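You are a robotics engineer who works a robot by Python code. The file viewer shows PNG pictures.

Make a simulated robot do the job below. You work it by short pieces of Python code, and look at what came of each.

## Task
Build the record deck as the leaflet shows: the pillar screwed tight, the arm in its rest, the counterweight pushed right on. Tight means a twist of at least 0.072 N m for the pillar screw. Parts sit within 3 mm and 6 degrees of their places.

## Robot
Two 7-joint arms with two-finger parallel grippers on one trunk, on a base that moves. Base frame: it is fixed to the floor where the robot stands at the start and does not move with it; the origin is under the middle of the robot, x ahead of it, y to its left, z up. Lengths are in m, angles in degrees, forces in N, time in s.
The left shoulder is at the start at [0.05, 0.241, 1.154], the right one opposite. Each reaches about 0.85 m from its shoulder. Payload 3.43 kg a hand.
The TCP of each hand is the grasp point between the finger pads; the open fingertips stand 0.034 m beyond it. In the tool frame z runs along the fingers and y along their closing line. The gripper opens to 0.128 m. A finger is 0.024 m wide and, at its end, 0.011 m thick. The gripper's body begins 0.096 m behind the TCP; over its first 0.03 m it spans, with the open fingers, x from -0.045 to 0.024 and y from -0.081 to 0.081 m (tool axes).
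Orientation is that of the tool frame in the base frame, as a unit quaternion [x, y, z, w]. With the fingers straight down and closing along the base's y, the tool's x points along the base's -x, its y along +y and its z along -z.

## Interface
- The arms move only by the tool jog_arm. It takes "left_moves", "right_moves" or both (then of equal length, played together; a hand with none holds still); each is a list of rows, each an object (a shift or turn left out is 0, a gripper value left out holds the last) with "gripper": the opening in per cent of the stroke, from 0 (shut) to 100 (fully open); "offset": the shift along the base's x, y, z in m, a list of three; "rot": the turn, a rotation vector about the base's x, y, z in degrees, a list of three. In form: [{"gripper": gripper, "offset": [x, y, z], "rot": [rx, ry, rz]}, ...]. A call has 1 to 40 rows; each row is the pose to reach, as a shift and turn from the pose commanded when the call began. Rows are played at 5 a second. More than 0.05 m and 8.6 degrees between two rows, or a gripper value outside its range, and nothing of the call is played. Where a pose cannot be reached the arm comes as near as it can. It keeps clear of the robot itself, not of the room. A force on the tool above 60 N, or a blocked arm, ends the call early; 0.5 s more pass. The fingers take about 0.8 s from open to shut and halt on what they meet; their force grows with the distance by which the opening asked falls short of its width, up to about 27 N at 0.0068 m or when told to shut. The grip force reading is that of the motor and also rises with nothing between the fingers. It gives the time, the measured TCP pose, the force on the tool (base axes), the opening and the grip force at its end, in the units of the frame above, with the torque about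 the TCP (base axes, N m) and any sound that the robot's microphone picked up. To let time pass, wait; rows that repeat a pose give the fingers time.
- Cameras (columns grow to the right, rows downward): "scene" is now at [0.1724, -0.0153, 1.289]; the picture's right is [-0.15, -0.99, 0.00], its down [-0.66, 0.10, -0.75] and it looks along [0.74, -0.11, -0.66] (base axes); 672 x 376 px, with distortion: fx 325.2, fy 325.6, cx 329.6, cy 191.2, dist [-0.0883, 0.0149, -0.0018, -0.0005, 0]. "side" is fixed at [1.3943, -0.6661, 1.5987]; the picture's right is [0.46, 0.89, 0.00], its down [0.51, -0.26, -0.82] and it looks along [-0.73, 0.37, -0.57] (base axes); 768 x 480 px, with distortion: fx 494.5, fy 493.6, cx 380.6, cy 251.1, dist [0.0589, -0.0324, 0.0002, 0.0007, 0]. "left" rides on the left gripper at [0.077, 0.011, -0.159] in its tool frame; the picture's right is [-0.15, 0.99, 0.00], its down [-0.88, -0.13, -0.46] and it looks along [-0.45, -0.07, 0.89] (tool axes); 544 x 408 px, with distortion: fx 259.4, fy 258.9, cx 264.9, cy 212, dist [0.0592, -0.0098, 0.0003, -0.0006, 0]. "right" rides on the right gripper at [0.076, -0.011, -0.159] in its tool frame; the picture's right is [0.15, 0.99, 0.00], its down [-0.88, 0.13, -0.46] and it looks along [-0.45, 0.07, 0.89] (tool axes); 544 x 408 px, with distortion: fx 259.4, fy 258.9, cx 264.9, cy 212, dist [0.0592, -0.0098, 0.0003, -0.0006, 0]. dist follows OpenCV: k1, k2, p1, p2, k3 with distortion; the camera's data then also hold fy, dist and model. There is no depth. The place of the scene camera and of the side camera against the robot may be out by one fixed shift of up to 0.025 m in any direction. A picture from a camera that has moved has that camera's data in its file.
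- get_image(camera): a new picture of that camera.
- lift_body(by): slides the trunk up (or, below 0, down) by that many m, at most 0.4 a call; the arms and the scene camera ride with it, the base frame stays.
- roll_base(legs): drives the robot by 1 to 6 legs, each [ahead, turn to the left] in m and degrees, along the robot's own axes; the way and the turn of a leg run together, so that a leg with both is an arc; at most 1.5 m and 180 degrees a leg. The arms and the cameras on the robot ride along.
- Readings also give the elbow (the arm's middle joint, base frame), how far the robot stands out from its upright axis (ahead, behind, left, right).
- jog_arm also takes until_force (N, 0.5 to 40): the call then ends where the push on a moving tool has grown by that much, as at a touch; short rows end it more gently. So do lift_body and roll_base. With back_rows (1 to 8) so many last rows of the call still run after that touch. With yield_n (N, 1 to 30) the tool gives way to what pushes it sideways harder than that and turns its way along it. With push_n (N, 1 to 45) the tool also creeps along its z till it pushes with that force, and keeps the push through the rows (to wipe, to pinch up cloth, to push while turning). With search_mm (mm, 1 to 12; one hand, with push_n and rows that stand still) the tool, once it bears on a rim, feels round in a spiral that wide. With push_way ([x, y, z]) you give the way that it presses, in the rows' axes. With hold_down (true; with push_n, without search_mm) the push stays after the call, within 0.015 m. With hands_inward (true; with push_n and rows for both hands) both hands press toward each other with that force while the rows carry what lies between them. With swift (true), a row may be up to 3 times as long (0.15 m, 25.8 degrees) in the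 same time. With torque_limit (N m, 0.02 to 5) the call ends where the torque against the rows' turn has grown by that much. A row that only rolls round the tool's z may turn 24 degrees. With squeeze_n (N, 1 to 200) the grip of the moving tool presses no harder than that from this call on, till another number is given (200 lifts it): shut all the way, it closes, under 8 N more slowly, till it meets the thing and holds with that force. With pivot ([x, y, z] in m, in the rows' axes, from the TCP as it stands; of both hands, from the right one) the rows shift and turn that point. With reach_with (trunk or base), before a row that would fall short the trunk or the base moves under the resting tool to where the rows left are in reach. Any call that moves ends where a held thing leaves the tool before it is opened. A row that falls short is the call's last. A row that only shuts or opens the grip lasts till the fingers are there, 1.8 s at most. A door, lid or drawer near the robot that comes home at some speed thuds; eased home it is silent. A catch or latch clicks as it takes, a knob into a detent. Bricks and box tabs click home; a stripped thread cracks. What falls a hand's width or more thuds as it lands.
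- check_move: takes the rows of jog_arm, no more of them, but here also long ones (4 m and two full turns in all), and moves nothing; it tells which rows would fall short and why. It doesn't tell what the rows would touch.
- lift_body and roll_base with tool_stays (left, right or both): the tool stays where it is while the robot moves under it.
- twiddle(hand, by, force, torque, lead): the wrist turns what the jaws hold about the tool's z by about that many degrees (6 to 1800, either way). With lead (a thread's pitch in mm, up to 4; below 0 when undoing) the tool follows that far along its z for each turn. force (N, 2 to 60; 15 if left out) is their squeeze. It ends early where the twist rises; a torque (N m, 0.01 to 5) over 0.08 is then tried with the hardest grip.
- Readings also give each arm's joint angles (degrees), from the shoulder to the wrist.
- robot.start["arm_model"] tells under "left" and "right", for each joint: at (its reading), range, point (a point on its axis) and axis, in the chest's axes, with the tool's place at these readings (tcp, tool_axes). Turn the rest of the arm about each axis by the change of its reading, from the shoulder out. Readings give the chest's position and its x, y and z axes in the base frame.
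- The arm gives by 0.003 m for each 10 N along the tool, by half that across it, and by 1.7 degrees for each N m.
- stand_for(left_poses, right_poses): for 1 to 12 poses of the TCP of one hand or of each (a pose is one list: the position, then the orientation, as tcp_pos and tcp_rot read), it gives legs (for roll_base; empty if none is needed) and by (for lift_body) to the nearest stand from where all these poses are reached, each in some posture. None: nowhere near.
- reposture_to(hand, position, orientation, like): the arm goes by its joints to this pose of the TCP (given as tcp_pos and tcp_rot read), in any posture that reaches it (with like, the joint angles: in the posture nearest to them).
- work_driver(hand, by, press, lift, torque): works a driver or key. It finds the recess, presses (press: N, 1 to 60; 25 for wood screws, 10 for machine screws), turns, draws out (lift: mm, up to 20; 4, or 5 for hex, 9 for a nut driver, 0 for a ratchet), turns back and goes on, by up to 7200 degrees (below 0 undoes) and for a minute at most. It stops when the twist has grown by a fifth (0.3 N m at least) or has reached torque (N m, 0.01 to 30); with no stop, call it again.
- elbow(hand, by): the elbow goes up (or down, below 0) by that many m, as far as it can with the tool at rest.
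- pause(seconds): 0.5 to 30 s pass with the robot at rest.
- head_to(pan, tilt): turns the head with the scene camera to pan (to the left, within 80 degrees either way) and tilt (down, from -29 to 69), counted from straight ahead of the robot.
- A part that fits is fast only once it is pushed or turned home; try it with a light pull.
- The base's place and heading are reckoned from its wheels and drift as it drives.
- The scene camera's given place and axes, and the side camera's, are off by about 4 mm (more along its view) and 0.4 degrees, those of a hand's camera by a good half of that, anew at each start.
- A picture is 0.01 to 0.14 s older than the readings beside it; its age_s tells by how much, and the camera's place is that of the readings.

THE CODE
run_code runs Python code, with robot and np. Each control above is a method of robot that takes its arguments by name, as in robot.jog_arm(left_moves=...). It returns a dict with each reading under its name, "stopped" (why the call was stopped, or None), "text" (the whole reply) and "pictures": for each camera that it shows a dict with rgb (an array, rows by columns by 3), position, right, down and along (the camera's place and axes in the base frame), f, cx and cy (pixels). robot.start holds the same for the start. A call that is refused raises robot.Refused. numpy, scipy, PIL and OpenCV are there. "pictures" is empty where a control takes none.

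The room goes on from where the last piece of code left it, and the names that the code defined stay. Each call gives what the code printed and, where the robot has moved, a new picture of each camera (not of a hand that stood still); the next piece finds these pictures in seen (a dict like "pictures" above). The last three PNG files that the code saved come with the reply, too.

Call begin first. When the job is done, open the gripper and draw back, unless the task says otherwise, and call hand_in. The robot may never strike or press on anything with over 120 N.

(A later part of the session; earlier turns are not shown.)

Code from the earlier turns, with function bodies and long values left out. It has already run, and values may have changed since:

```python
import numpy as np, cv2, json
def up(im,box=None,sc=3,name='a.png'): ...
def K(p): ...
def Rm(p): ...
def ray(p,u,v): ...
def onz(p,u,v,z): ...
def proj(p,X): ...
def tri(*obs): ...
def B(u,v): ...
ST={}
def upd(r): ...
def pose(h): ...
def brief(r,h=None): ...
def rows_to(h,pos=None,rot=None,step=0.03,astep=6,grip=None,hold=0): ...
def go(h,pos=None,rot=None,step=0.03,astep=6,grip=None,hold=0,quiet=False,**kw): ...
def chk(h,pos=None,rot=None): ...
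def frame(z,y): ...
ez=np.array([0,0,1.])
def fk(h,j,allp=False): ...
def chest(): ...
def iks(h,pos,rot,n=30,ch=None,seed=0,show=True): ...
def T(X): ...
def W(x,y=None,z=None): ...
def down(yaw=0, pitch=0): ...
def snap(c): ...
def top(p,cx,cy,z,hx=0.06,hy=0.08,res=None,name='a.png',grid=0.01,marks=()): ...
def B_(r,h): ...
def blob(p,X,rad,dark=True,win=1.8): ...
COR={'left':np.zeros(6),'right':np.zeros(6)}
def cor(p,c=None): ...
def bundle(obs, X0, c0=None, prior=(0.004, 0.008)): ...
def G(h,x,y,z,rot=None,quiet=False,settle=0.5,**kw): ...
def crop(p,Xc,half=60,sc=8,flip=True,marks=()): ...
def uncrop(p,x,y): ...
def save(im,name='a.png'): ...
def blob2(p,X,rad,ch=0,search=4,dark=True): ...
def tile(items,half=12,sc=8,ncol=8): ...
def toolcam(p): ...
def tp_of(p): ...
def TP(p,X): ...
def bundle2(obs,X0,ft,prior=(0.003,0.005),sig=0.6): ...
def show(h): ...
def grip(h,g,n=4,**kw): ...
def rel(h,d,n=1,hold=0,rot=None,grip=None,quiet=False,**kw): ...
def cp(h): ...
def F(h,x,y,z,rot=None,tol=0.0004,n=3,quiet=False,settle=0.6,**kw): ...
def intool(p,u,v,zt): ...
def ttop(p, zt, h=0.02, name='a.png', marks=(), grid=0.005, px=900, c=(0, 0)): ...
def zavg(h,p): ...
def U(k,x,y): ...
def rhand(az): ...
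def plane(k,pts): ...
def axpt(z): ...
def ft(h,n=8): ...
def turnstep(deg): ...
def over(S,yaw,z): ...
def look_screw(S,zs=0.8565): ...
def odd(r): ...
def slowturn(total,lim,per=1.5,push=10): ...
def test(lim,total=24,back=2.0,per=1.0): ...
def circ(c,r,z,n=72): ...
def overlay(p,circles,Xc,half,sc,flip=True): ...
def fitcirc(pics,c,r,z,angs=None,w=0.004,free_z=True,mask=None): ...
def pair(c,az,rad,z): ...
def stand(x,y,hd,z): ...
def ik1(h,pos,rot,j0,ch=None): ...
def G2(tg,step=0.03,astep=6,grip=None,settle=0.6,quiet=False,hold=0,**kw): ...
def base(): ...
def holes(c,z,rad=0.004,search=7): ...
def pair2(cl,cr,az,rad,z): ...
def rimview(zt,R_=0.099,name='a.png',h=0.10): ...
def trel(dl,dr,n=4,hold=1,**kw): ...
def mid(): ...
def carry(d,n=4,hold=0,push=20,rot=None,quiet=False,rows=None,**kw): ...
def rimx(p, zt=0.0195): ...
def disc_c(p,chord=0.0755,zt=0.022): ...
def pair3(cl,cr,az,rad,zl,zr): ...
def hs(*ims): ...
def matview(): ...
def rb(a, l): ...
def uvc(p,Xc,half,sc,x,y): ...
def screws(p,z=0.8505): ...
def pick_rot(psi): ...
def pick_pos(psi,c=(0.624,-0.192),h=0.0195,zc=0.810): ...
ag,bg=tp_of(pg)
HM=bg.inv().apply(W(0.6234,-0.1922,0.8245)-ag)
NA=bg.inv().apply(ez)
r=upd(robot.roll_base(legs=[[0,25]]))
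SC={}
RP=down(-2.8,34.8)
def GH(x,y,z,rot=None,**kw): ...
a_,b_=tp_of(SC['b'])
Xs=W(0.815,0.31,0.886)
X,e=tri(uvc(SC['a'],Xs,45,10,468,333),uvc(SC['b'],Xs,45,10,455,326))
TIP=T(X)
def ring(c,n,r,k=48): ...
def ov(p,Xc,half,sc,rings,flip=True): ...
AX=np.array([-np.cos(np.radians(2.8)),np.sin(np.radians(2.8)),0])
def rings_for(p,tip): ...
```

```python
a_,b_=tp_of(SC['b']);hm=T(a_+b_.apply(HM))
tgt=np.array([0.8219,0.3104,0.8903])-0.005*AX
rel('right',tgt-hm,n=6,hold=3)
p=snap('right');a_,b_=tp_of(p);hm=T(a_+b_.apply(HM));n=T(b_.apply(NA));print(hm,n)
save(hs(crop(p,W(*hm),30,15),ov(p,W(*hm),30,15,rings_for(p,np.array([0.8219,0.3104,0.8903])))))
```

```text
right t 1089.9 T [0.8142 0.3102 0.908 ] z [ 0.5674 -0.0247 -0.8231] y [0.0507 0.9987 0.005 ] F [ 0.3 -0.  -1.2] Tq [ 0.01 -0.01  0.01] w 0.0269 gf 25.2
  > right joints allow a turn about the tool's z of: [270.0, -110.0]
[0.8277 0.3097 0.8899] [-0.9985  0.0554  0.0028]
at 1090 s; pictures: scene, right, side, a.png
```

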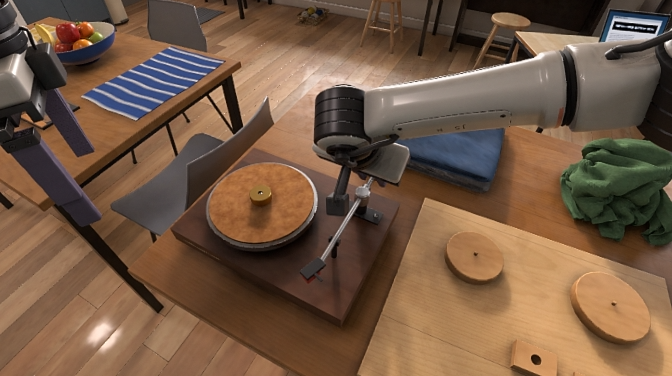

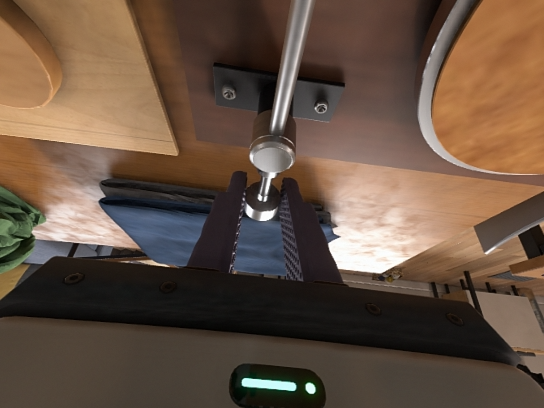

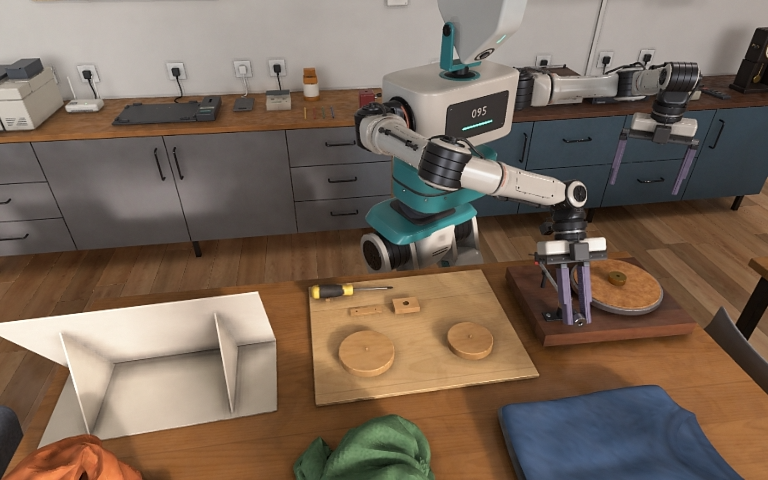

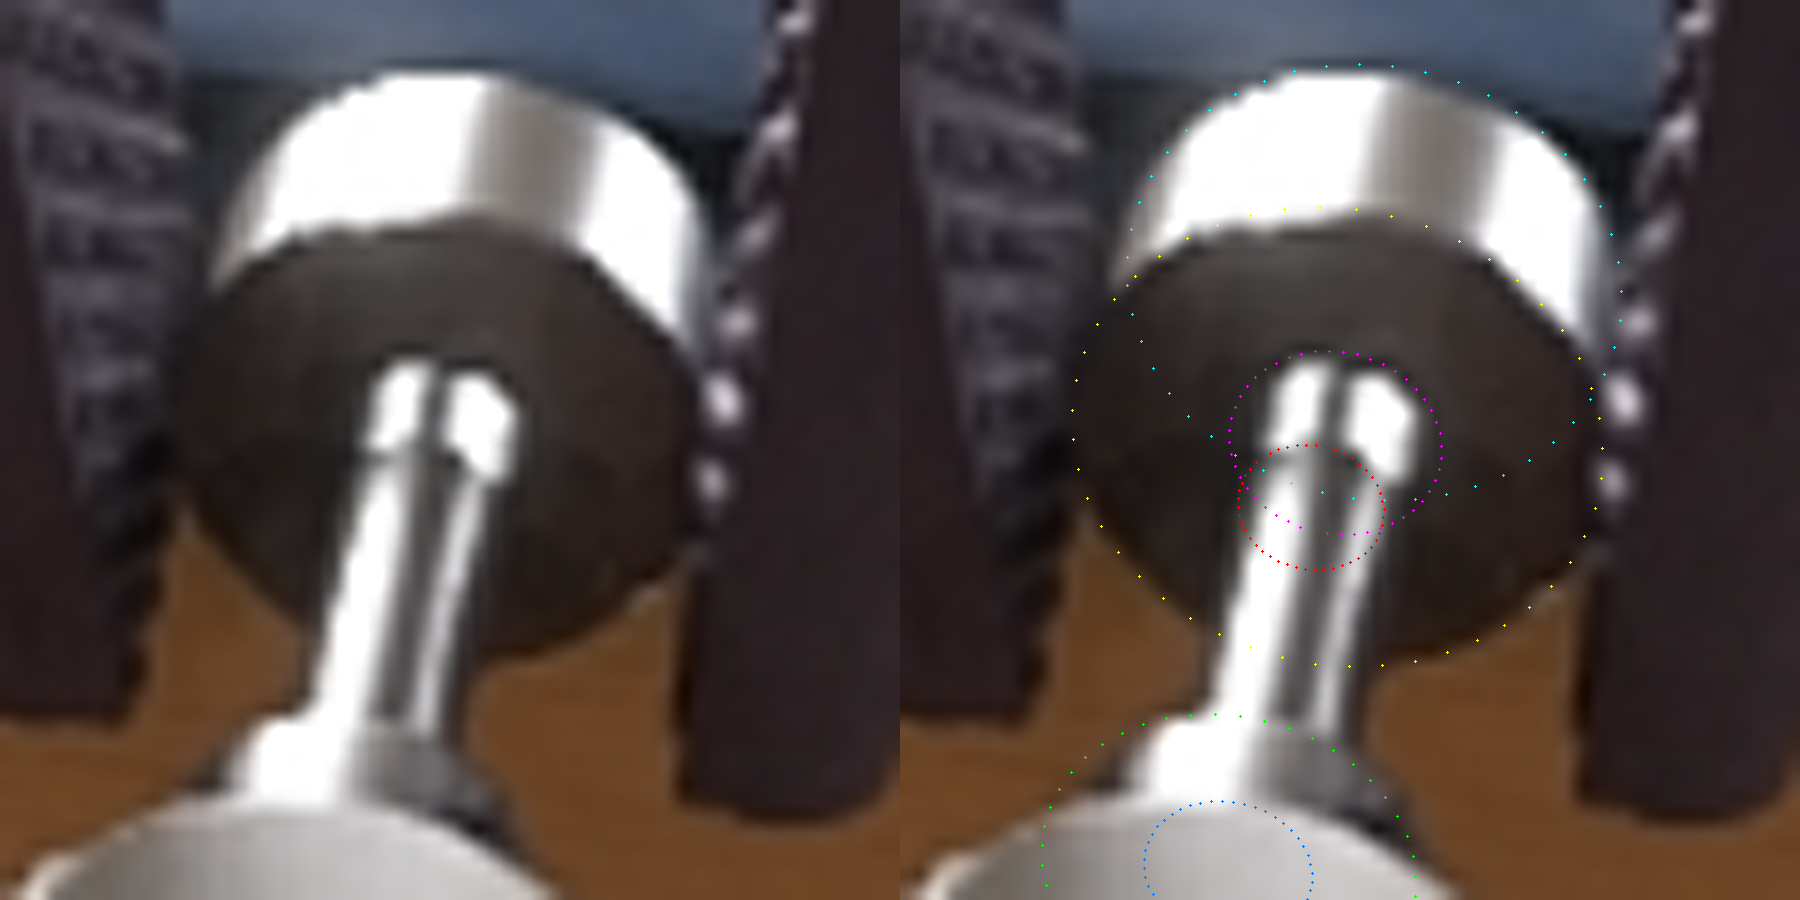

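```python
rel('right',AX*0.014+np.array([0,0,0.0002]),n=20,hold=2,until_force=3)
print(ft('right',3))
def cwv(name='a.png'):
    p=snap('right');a_,b_=tp_of(p);hm=T(a_+b_.apply(HM));n=T(b_.apply(NA));print('mouth',hm,n)
    save(hs(crop(p,W(*hm),45,10),ov(p,W(*hm),45,10,rings_for(p,np.array([0.8219,0.3100,0.8903])))),name);return p
p=cwv()
```

```text
right t 1094.5 T [0.8012 0.3119 0.9077] z [ 0.5689 -0.0219 -0.8221] y [0.0481 0.9988 0.0066] F [ 0.3 -0.   0.3] Tq [0.01 0.   0.  ] w 0.0269 gf 25.2
  > right joints allow a turn about the tool's z of: [270.0, -110.0]
(array([ 0.2416, -0.9727,  0.2333]), array([-0.0137, -0.0009, -0.0133]))
mouth [0.814  0.3116 0.8897] [-0.9984  0.0557  0.0022]
at 1096 s; pictures: scene, right, side, a.png
```

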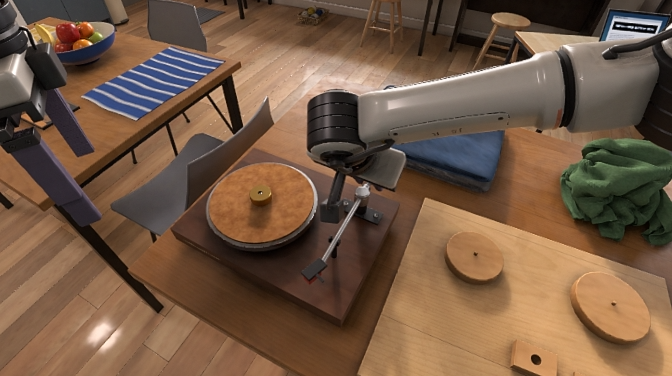

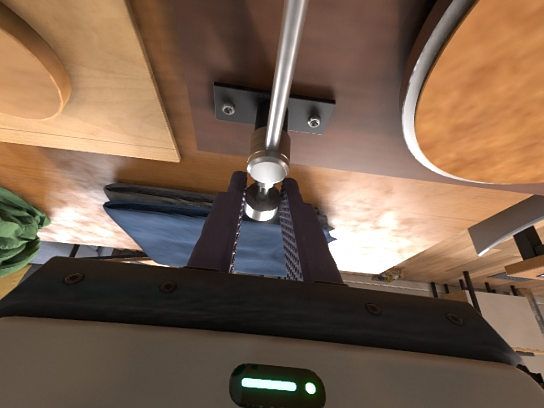

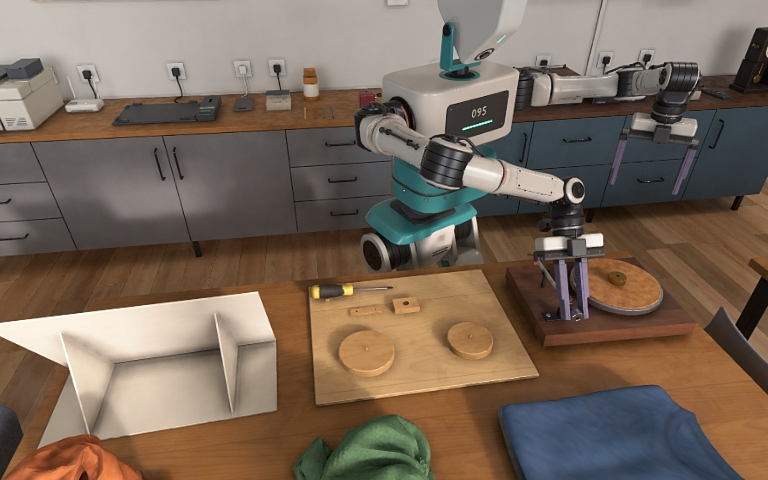

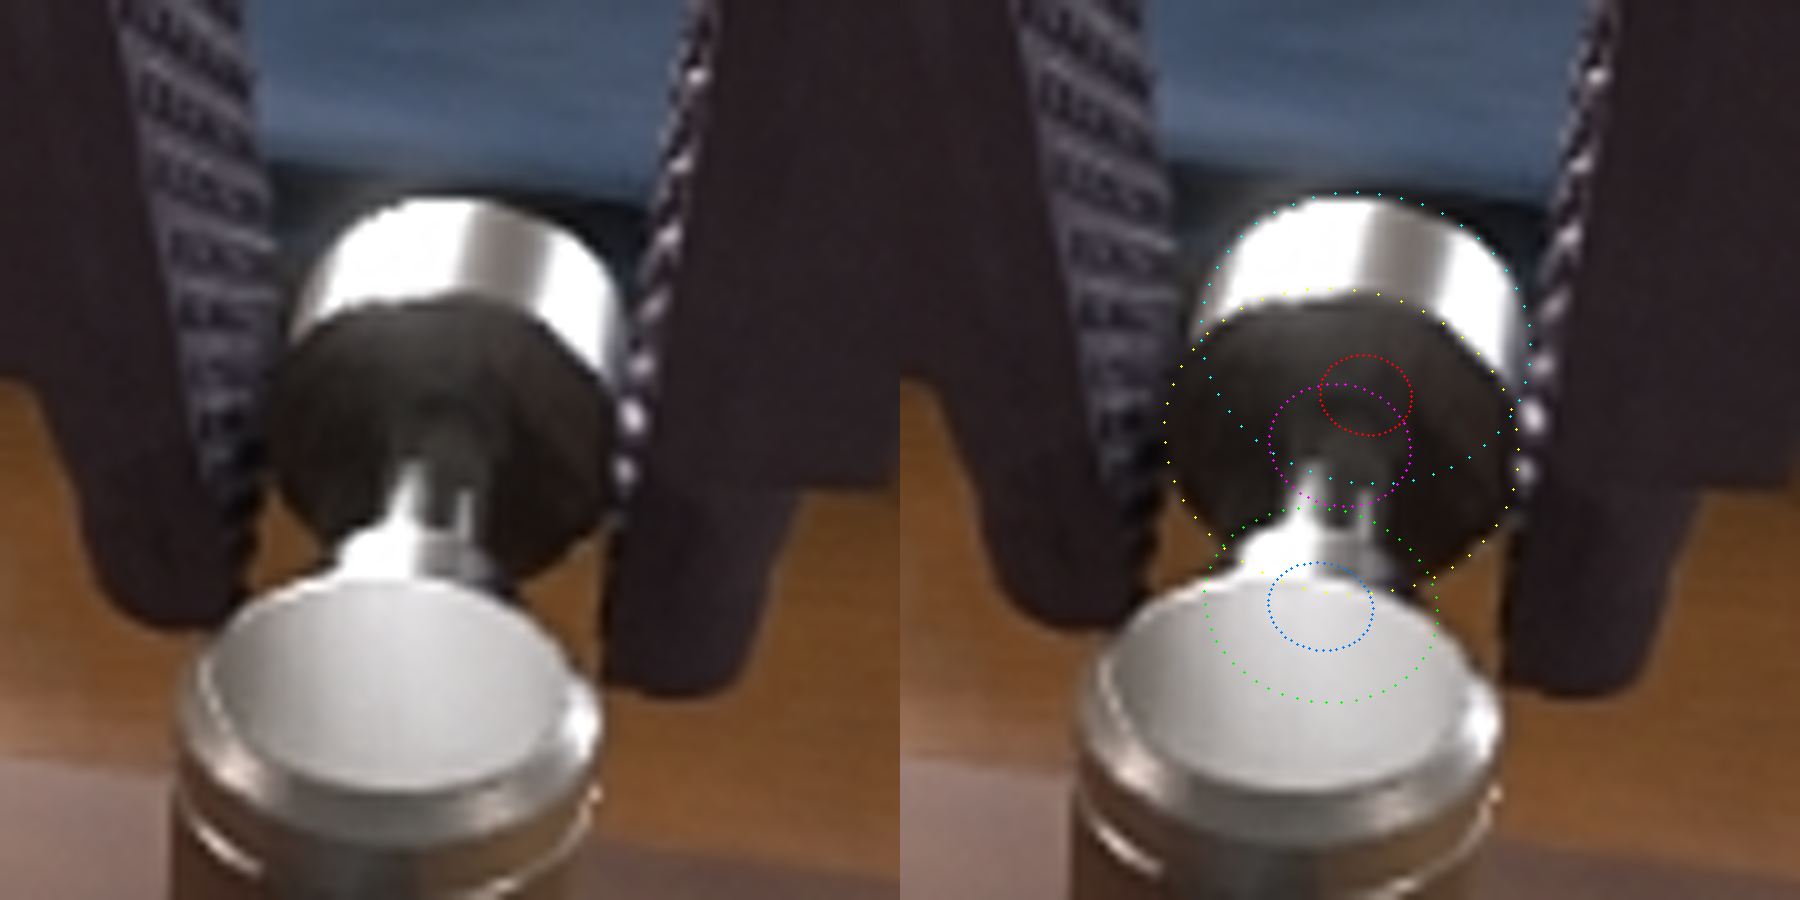

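```python
rel('right',(0,-0.0007,0.0009),n=3,hold=3)
print(ft('right',3))
rel('right',AX*0.010,n=14,hold=2,until_force=4)
print(ft('right',3))
p=cwv()
```

```text
right t 1097.3 T [0.7992 0.3103 0.9082] z [ 0.5674 -0.0247 -0.8231] y [0.0507 0.9987 0.005 ] F [-1.5 -0.  -0.4] Tq [0.   0.   0.03] w 0.0269 gf 25.2
  > right joints allow a turn about the tool's z of: [270.0, -110.0]
(array([-0.0293,  0.2006, -0.5667]), array([-0.0062,  0.0085,  0.    ]))
right t 1102.2 T [0.7887 0.3113 0.9091] z [ 0.5674 -0.0247 -0.8231] y [0.0507 0.9987 0.005 ] F [ 0.7  0.2 -1.5] Tq [-0.02  0.03  0.01] w 0.0269 gf 25.5
  > right joints allow a turn about the tool's z of: [270.0, -110.0]
(array([ 0.3785, -0.0888, -0.7333]), array([-0.0104,  0.0107,  0.    ]))
mouth [0.8032 0.3092 0.8905] [-0.9984  0.0556  0.0046]
at 1104 s; pictures: scene, right, side, a.png
```

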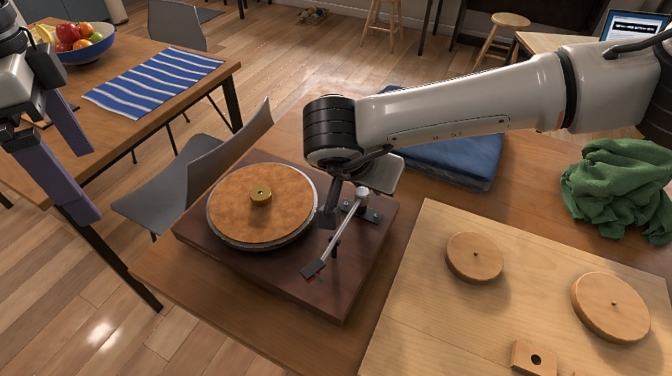

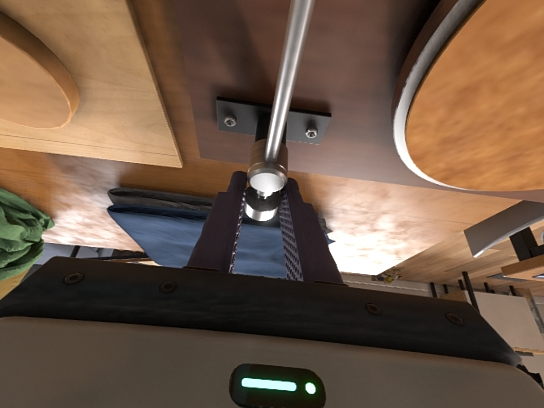

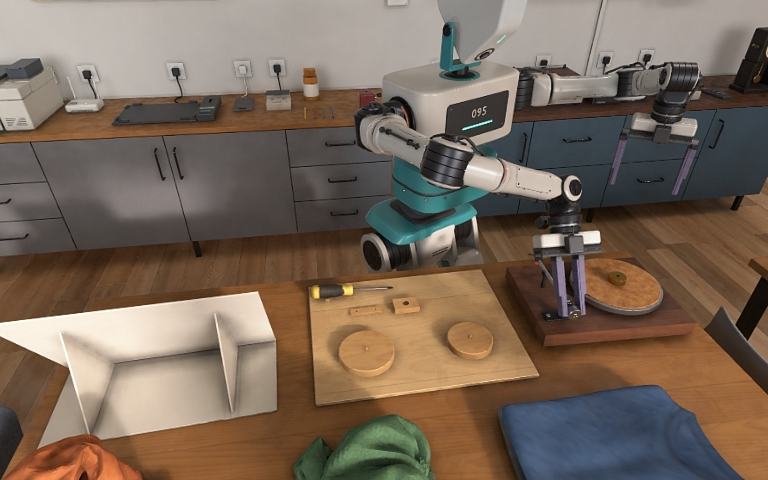

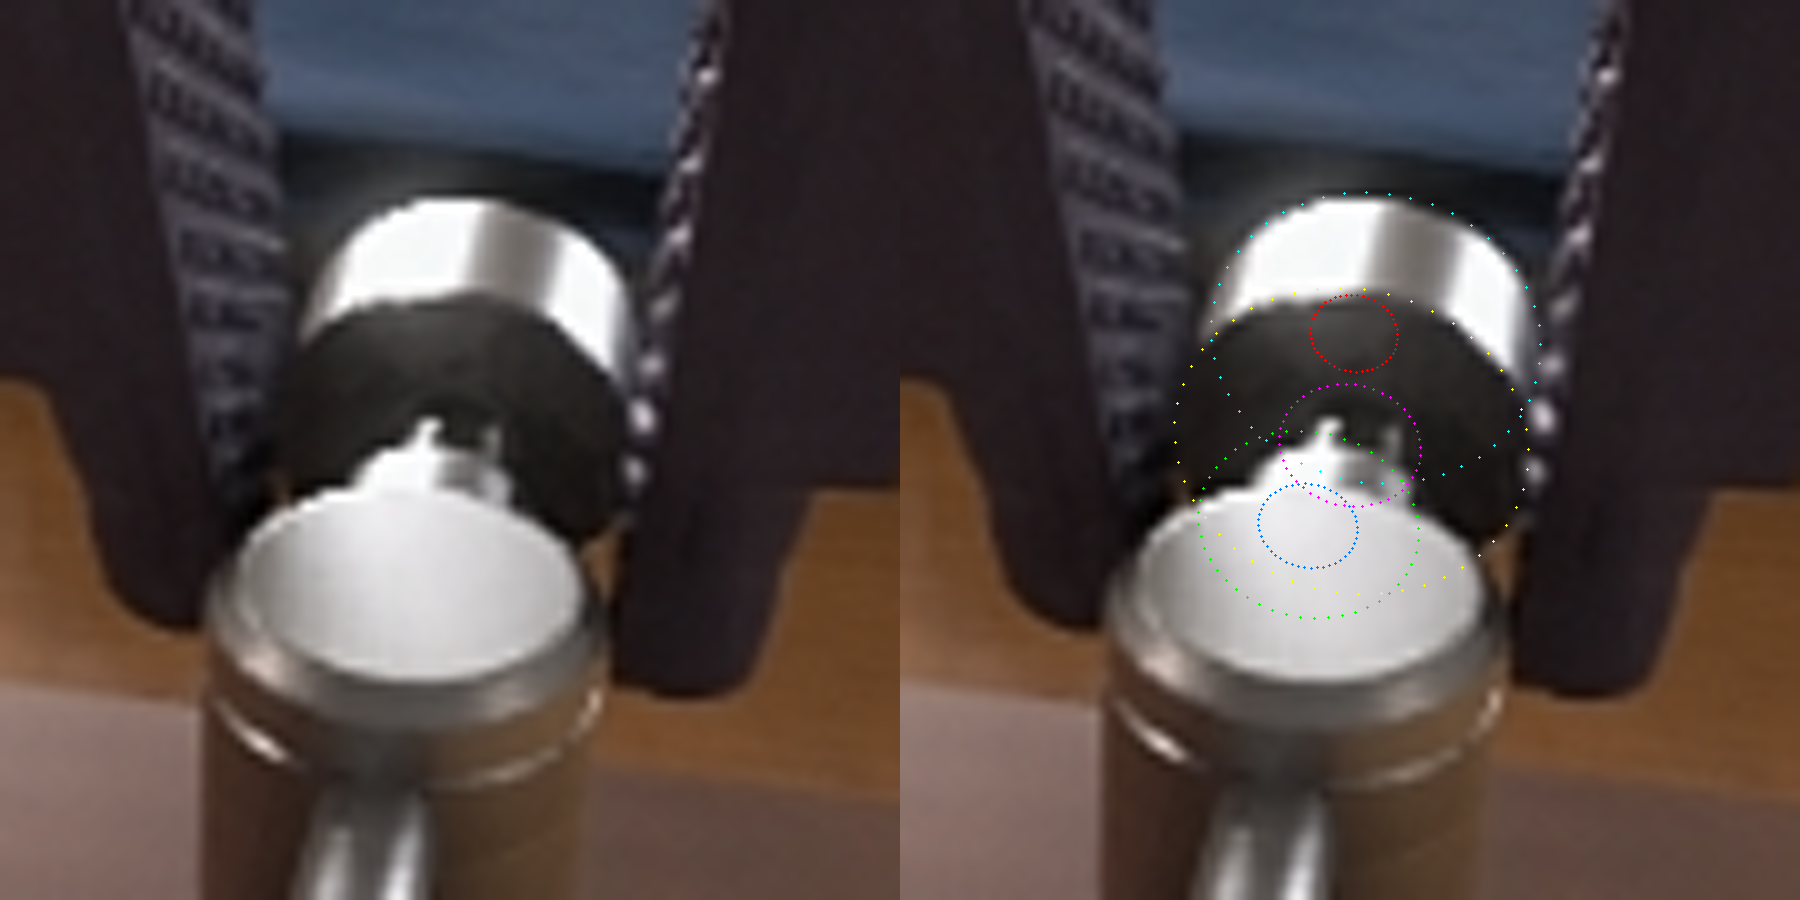

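```python
rel('right',AX*0.015,n=22,hold=2,until_force=6)
print(ft('right',3))
p=cwv()
```

```text
right t 1108.7 T [0.7774 0.3116 0.9095] z [ 0.5674 -0.0247 -0.8231] y [0.0507 0.9987 0.005 ] F [ 2.   0.1 -1.1] Tq [-0.   -0.05  0.02] w 0.0269 gf 25.5
  > right joints allow a turn about the tool's z of: [270.0, -110.0]
(array([ 1.8529, -0.2114, -0.3   ]), array([-0.011 , -0.042 ,  0.0067]))
mouth [0.7908 0.3108 0.8901] [-0.9985  0.0556  0.0018]
at 1110 s; pictures: scene, right, side, a.png
```

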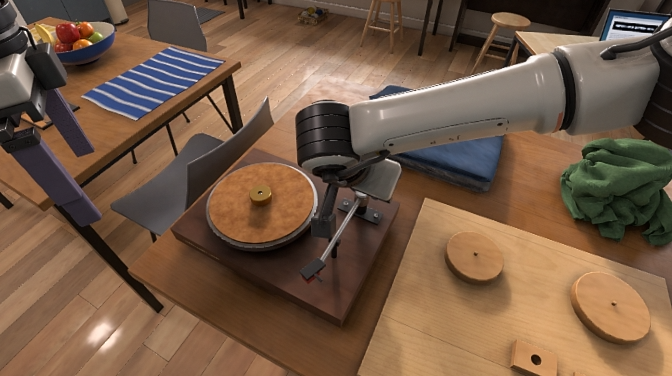

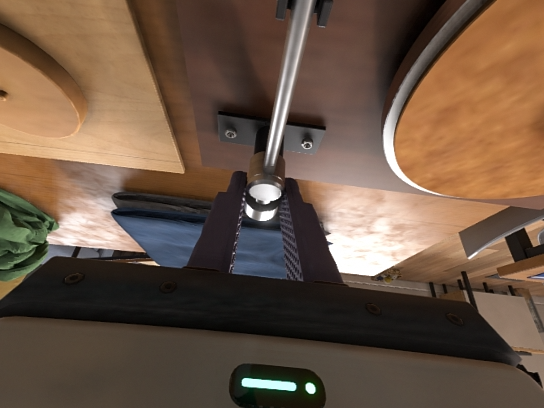

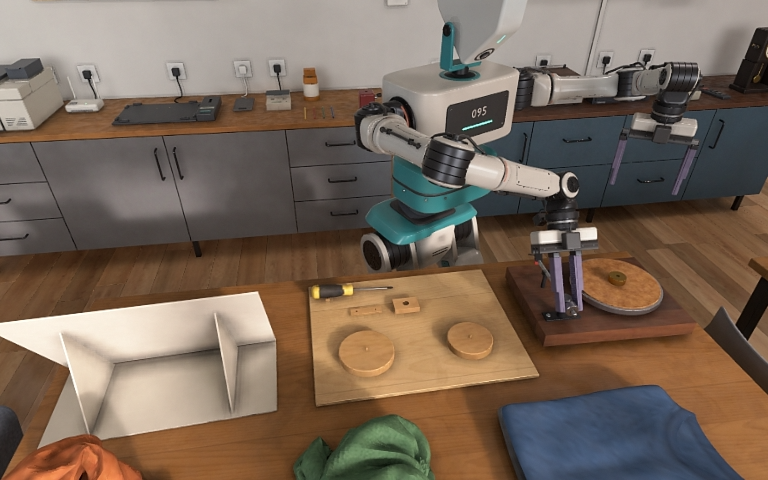

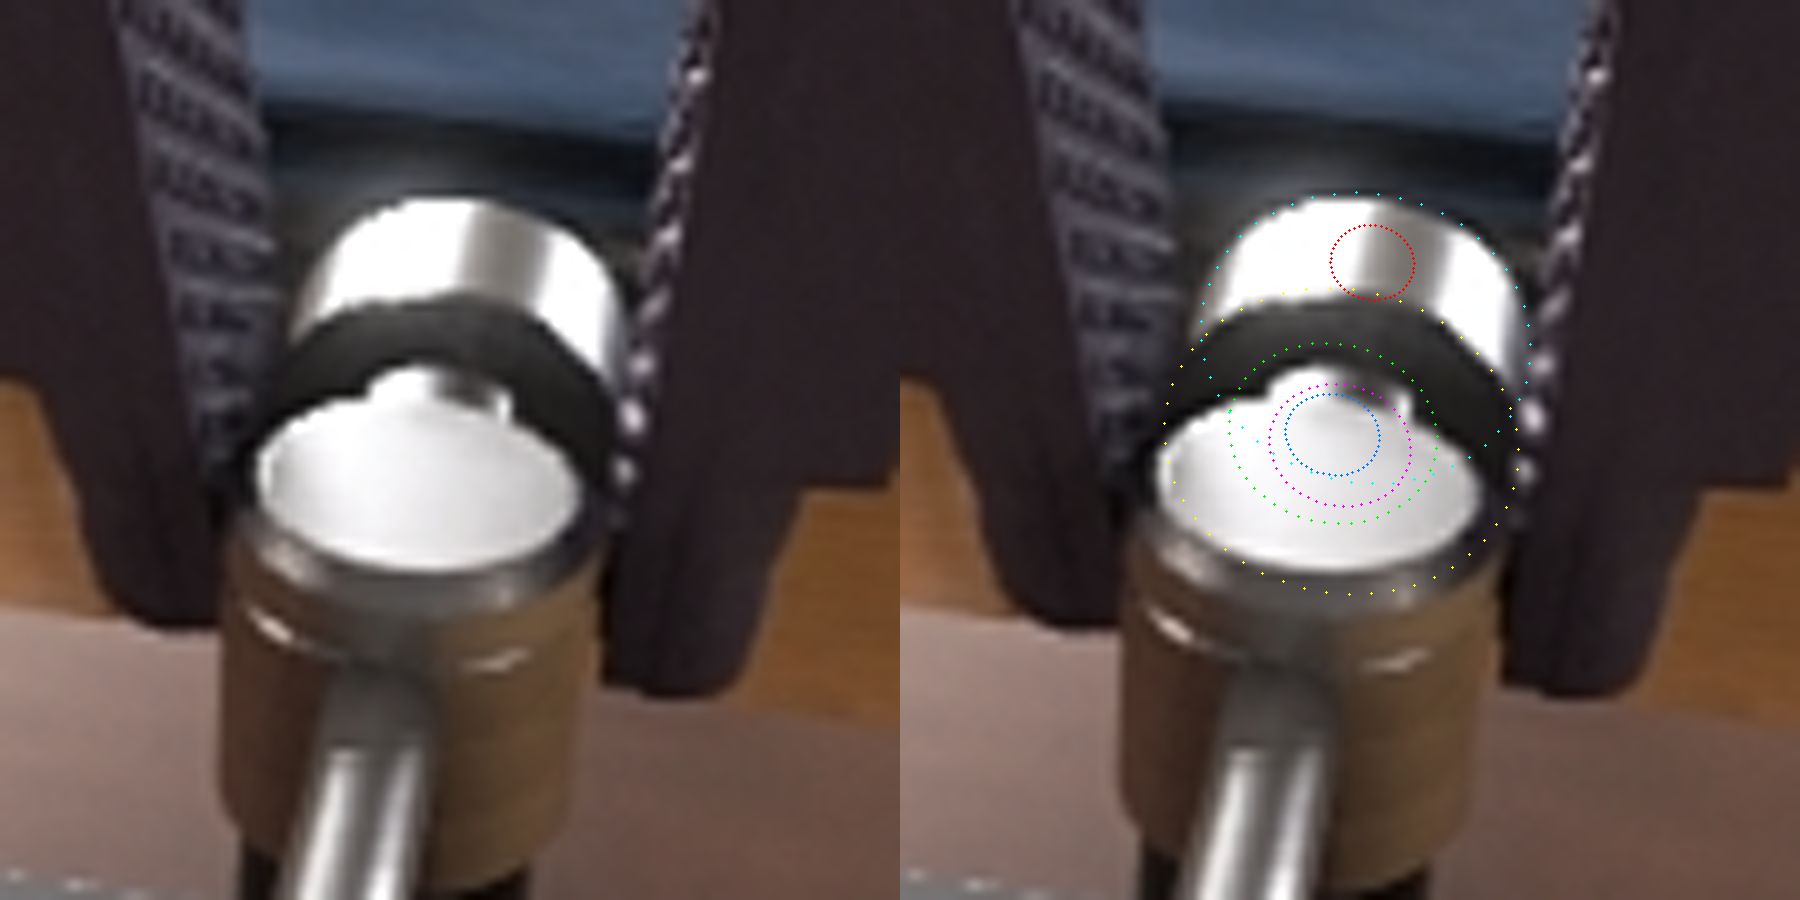

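```python
for i in range(3):
    r=rel('right',AX*0.002,n=4,hold=2,until_force=6,quiet=True)
    F,Tq=ft('right',2);pp_=snap('right');a_,b_=tp_of(pp_);s=screws(pp_)[:,:2].mean(0);print(np.round(F,1),'mouth',T(a_+b_.apply(HM)),'screws',s)
    if r.get('stopped') or F[0]>6: break
p=cwv()
```

```text
right t 1111.9 T [0.7773 0.3117 0.9095] z [ 0.5724 -0.0221 -0.8197] y [0.0501 0.9987 0.008 ] F [ 1.  -1.4 -1.5] Tq [-0.01  0.02 -0.01] w 0.0269 gf 25.2
STOPPED stopped in row 6 (right hand): the force on the tool changed by as much as was asked; the commanded pose now lies on the row's line, as far along as the tool got
  > right joints allow a turn about the tool's z of: [260.0, -110.0]
  > stopped in row 6 (right hand): the force on the tool changed by as much as was asked; the commanded pose now lies on the row's line, as far along as the tool got
[ 0.7 -0.4 -1. ] mouth [0.7896 0.311  0.8902] screws [0.7711 0.3115]
mouth [0.7896 0.311  0.8902] [-0.9985  0.0555 -0.0026]
at 1113 s; pictures: scene, side, a.png
```

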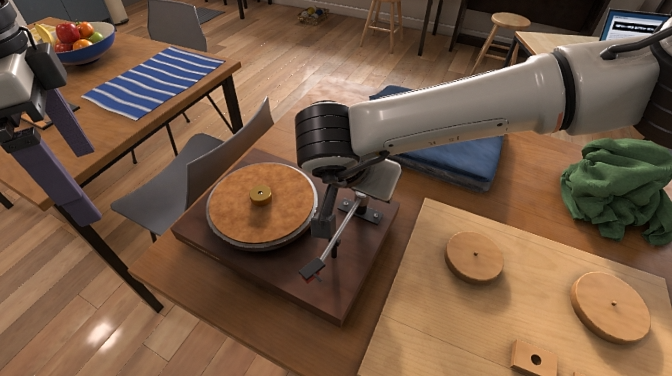

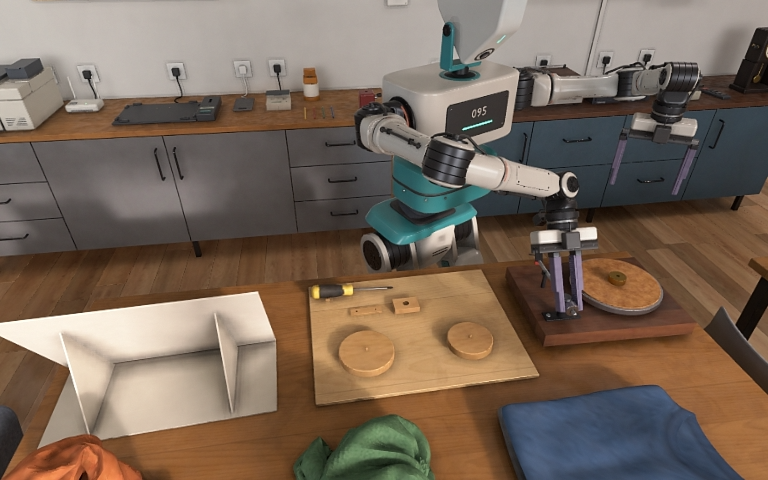

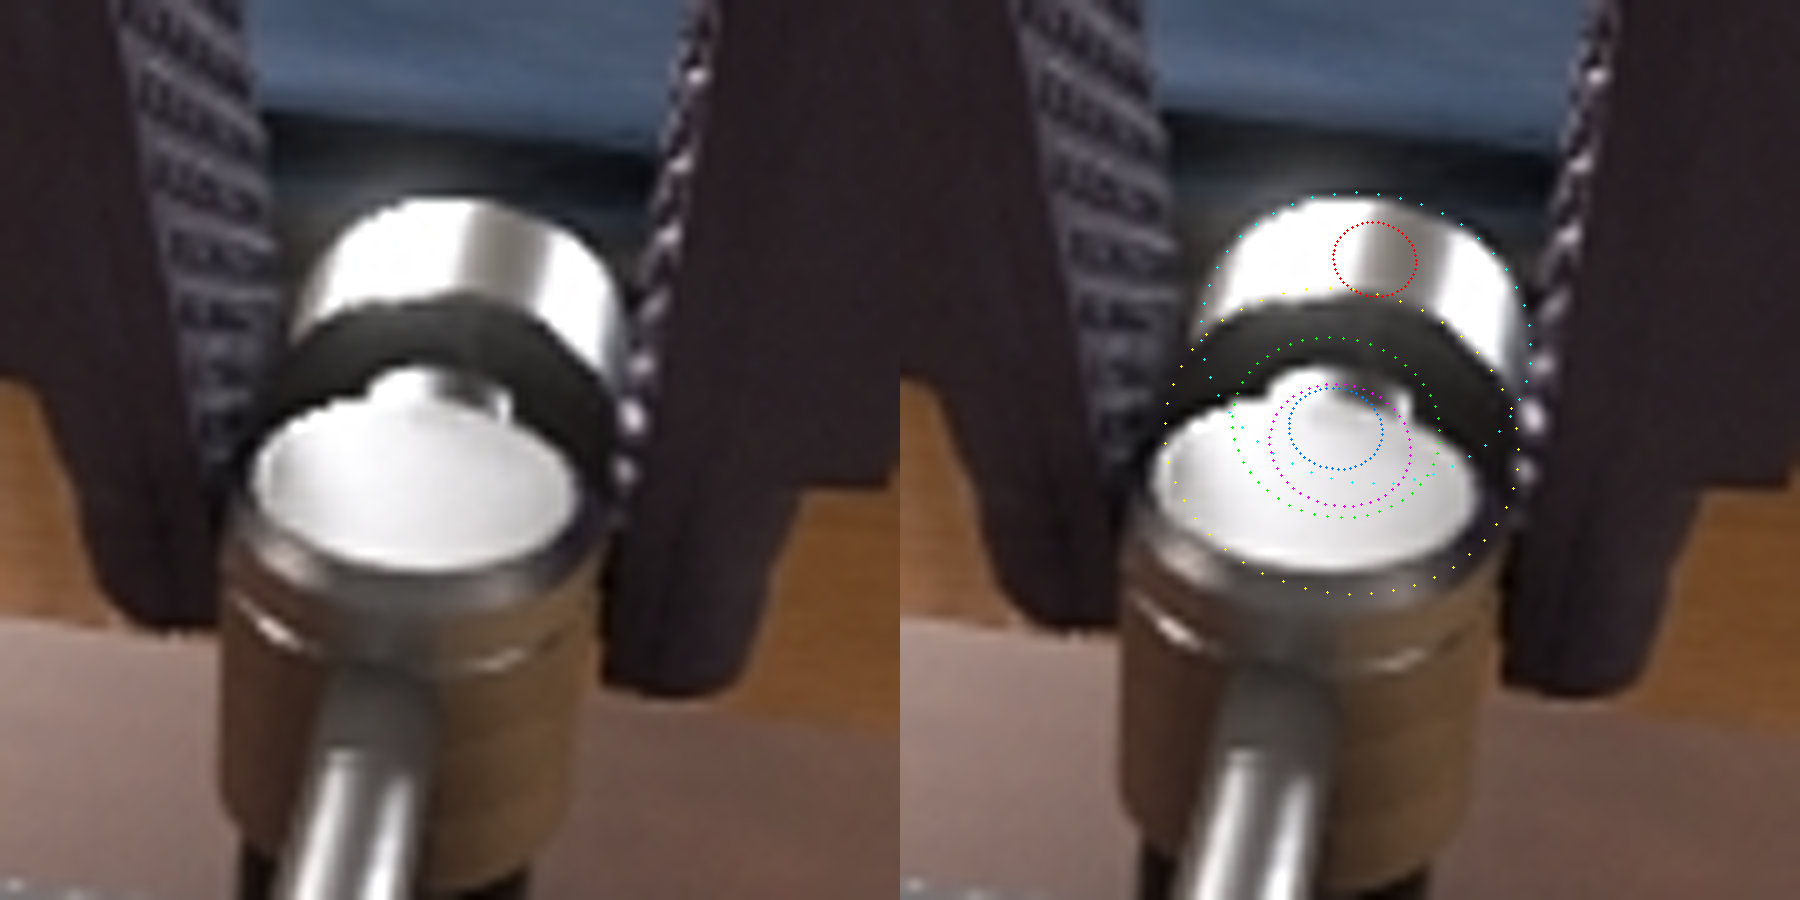

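```python
r=upd(robot.jog_arm(right_moves=[{'gripper':g} for g in (24,28,32,36,40,40)]));print(odd(r))
rel('right',(0,0,0.06),n=8,hold=1)
G('right',0.86,0.309,0.97,down(-2.8),quiet=True,grip=100)
G('right',0.868,0.300,0.94,down(-2.8));pf=snap('right')
save(hs(top(cor(pf),0.79,0.311,0.8903,0.045,0.04,res=0.09/900,name=None,grid=0.005),top(cor(pf),0.79,0.311,0.8903,0.045,0.04,res=0.09/900,name=None,grid=0)))
```

```text
[]
right t 1116.5 T [0.7757 0.3095 0.9712] z [ 0.5725 -0.0246 -0.8196] y [0.0526 0.9986 0.0067] F [ 0.3 -0.5 -0.2] Tq [ 0.01 -0.01 -0.01] w 0.0509 gf 0.0
  > right joints allow a turn about the tool's z of: [260.0, -110.0]
right t 1120.1 T [0.8687 0.299  0.9401] z [-0.0003  0.002  -1.    ] y [0.0479 0.9989 0.002 ] F [-0.5  0.2 -0.5] Tq [0.   0.   0.01] w 0.1279 gf 0.0
at 1120 s; pictures: scene, right, side, a.png
```

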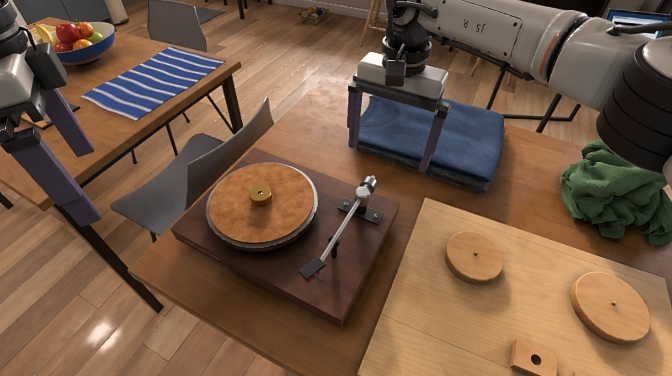

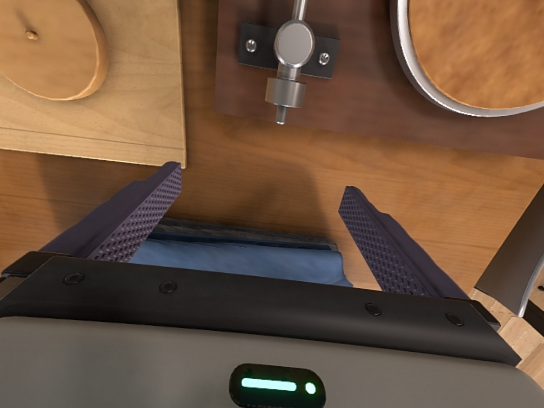

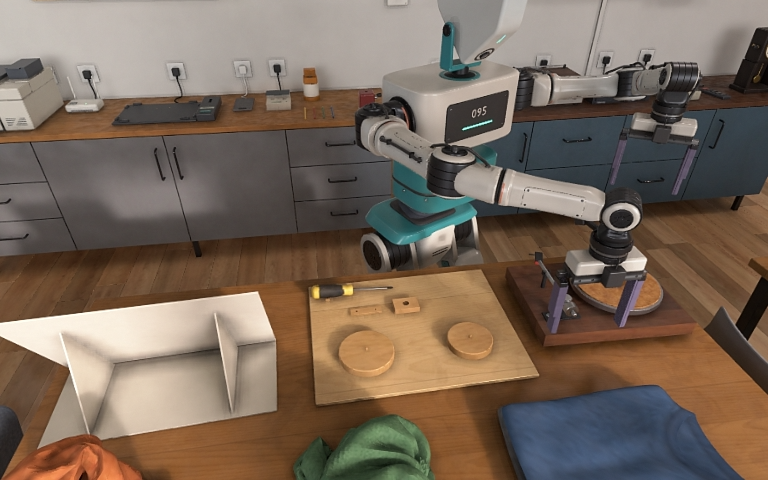

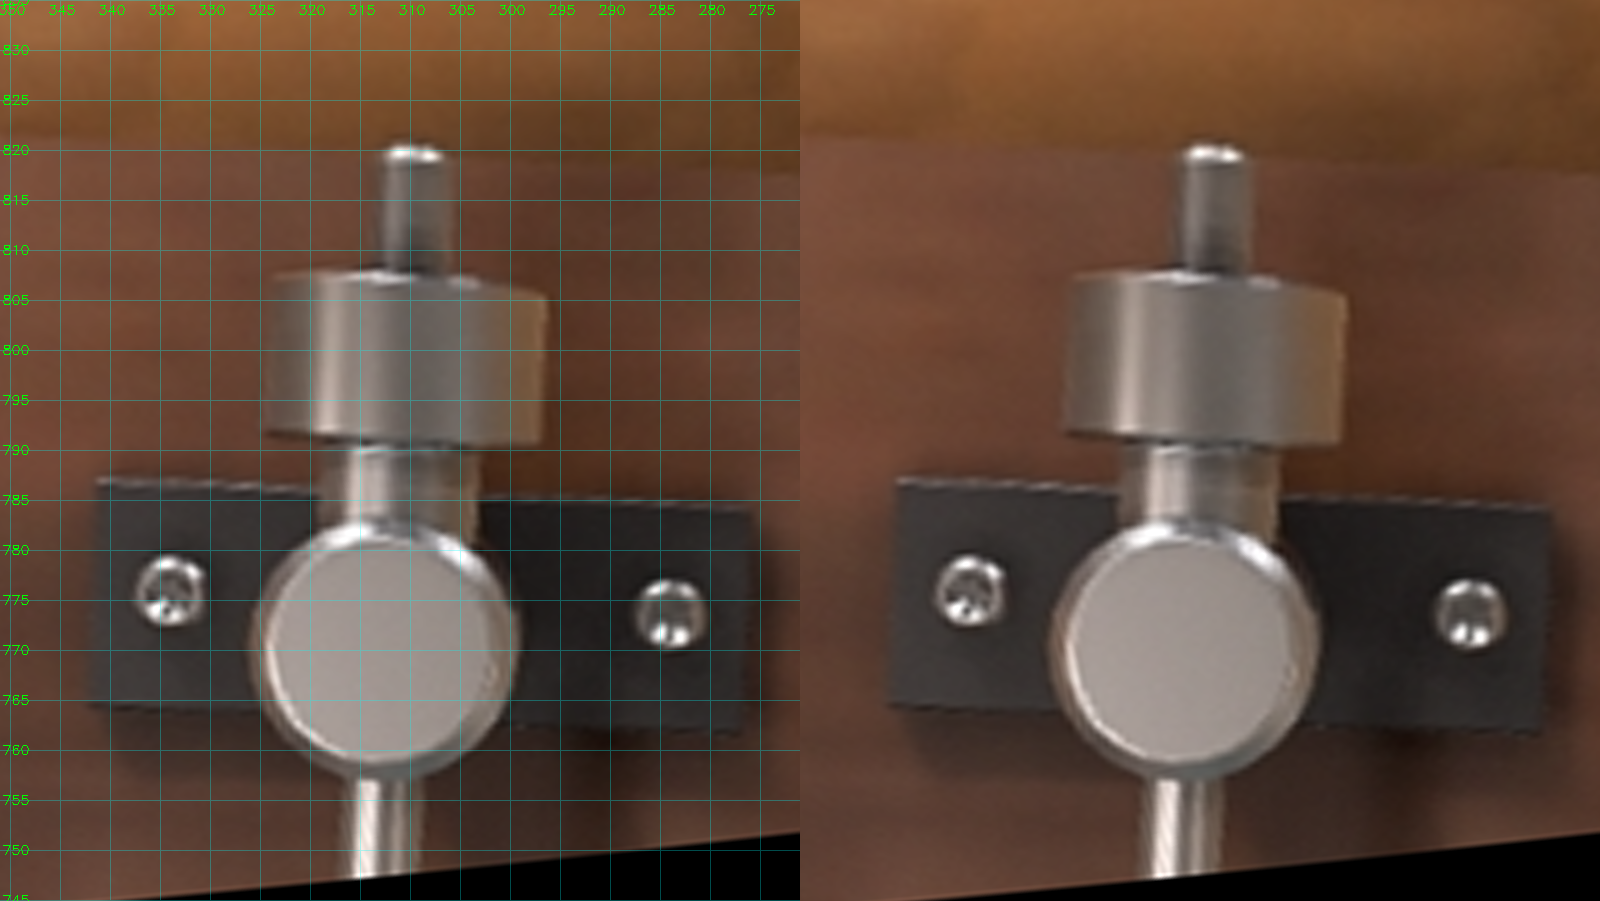

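```python
G('right',0.80,0.20,1.0,down(-50),quiet=True)
G('right',0.73,0.17,0.99,down(-90,-30),quiet=True)
G('right',0.73,0.20,0.93,down(-90,-85),astep=4)
pv=snap('right')
save(crop(pv,W(0.71,0.34,0.875),(170,80),5),'a.png')
save(hs(crop(pv,W(0.785,0.311,0.878),45,9),crop(pv,W(0.667,0.317,0.878),45,9)),'b.png')
```

```text
right t 1129.3 T [0.7303 0.1997 0.9285] z [-0.0056  0.9966 -0.082 ] y [ 1.      0.0056 -0.0006] F [ 0.5 -0.  -0.9] Tq [-0.   -0.03  0.02] w 0.1279 gf 0.2
at 1129 s; pictures: scene, right, side, a.png, b.png
```

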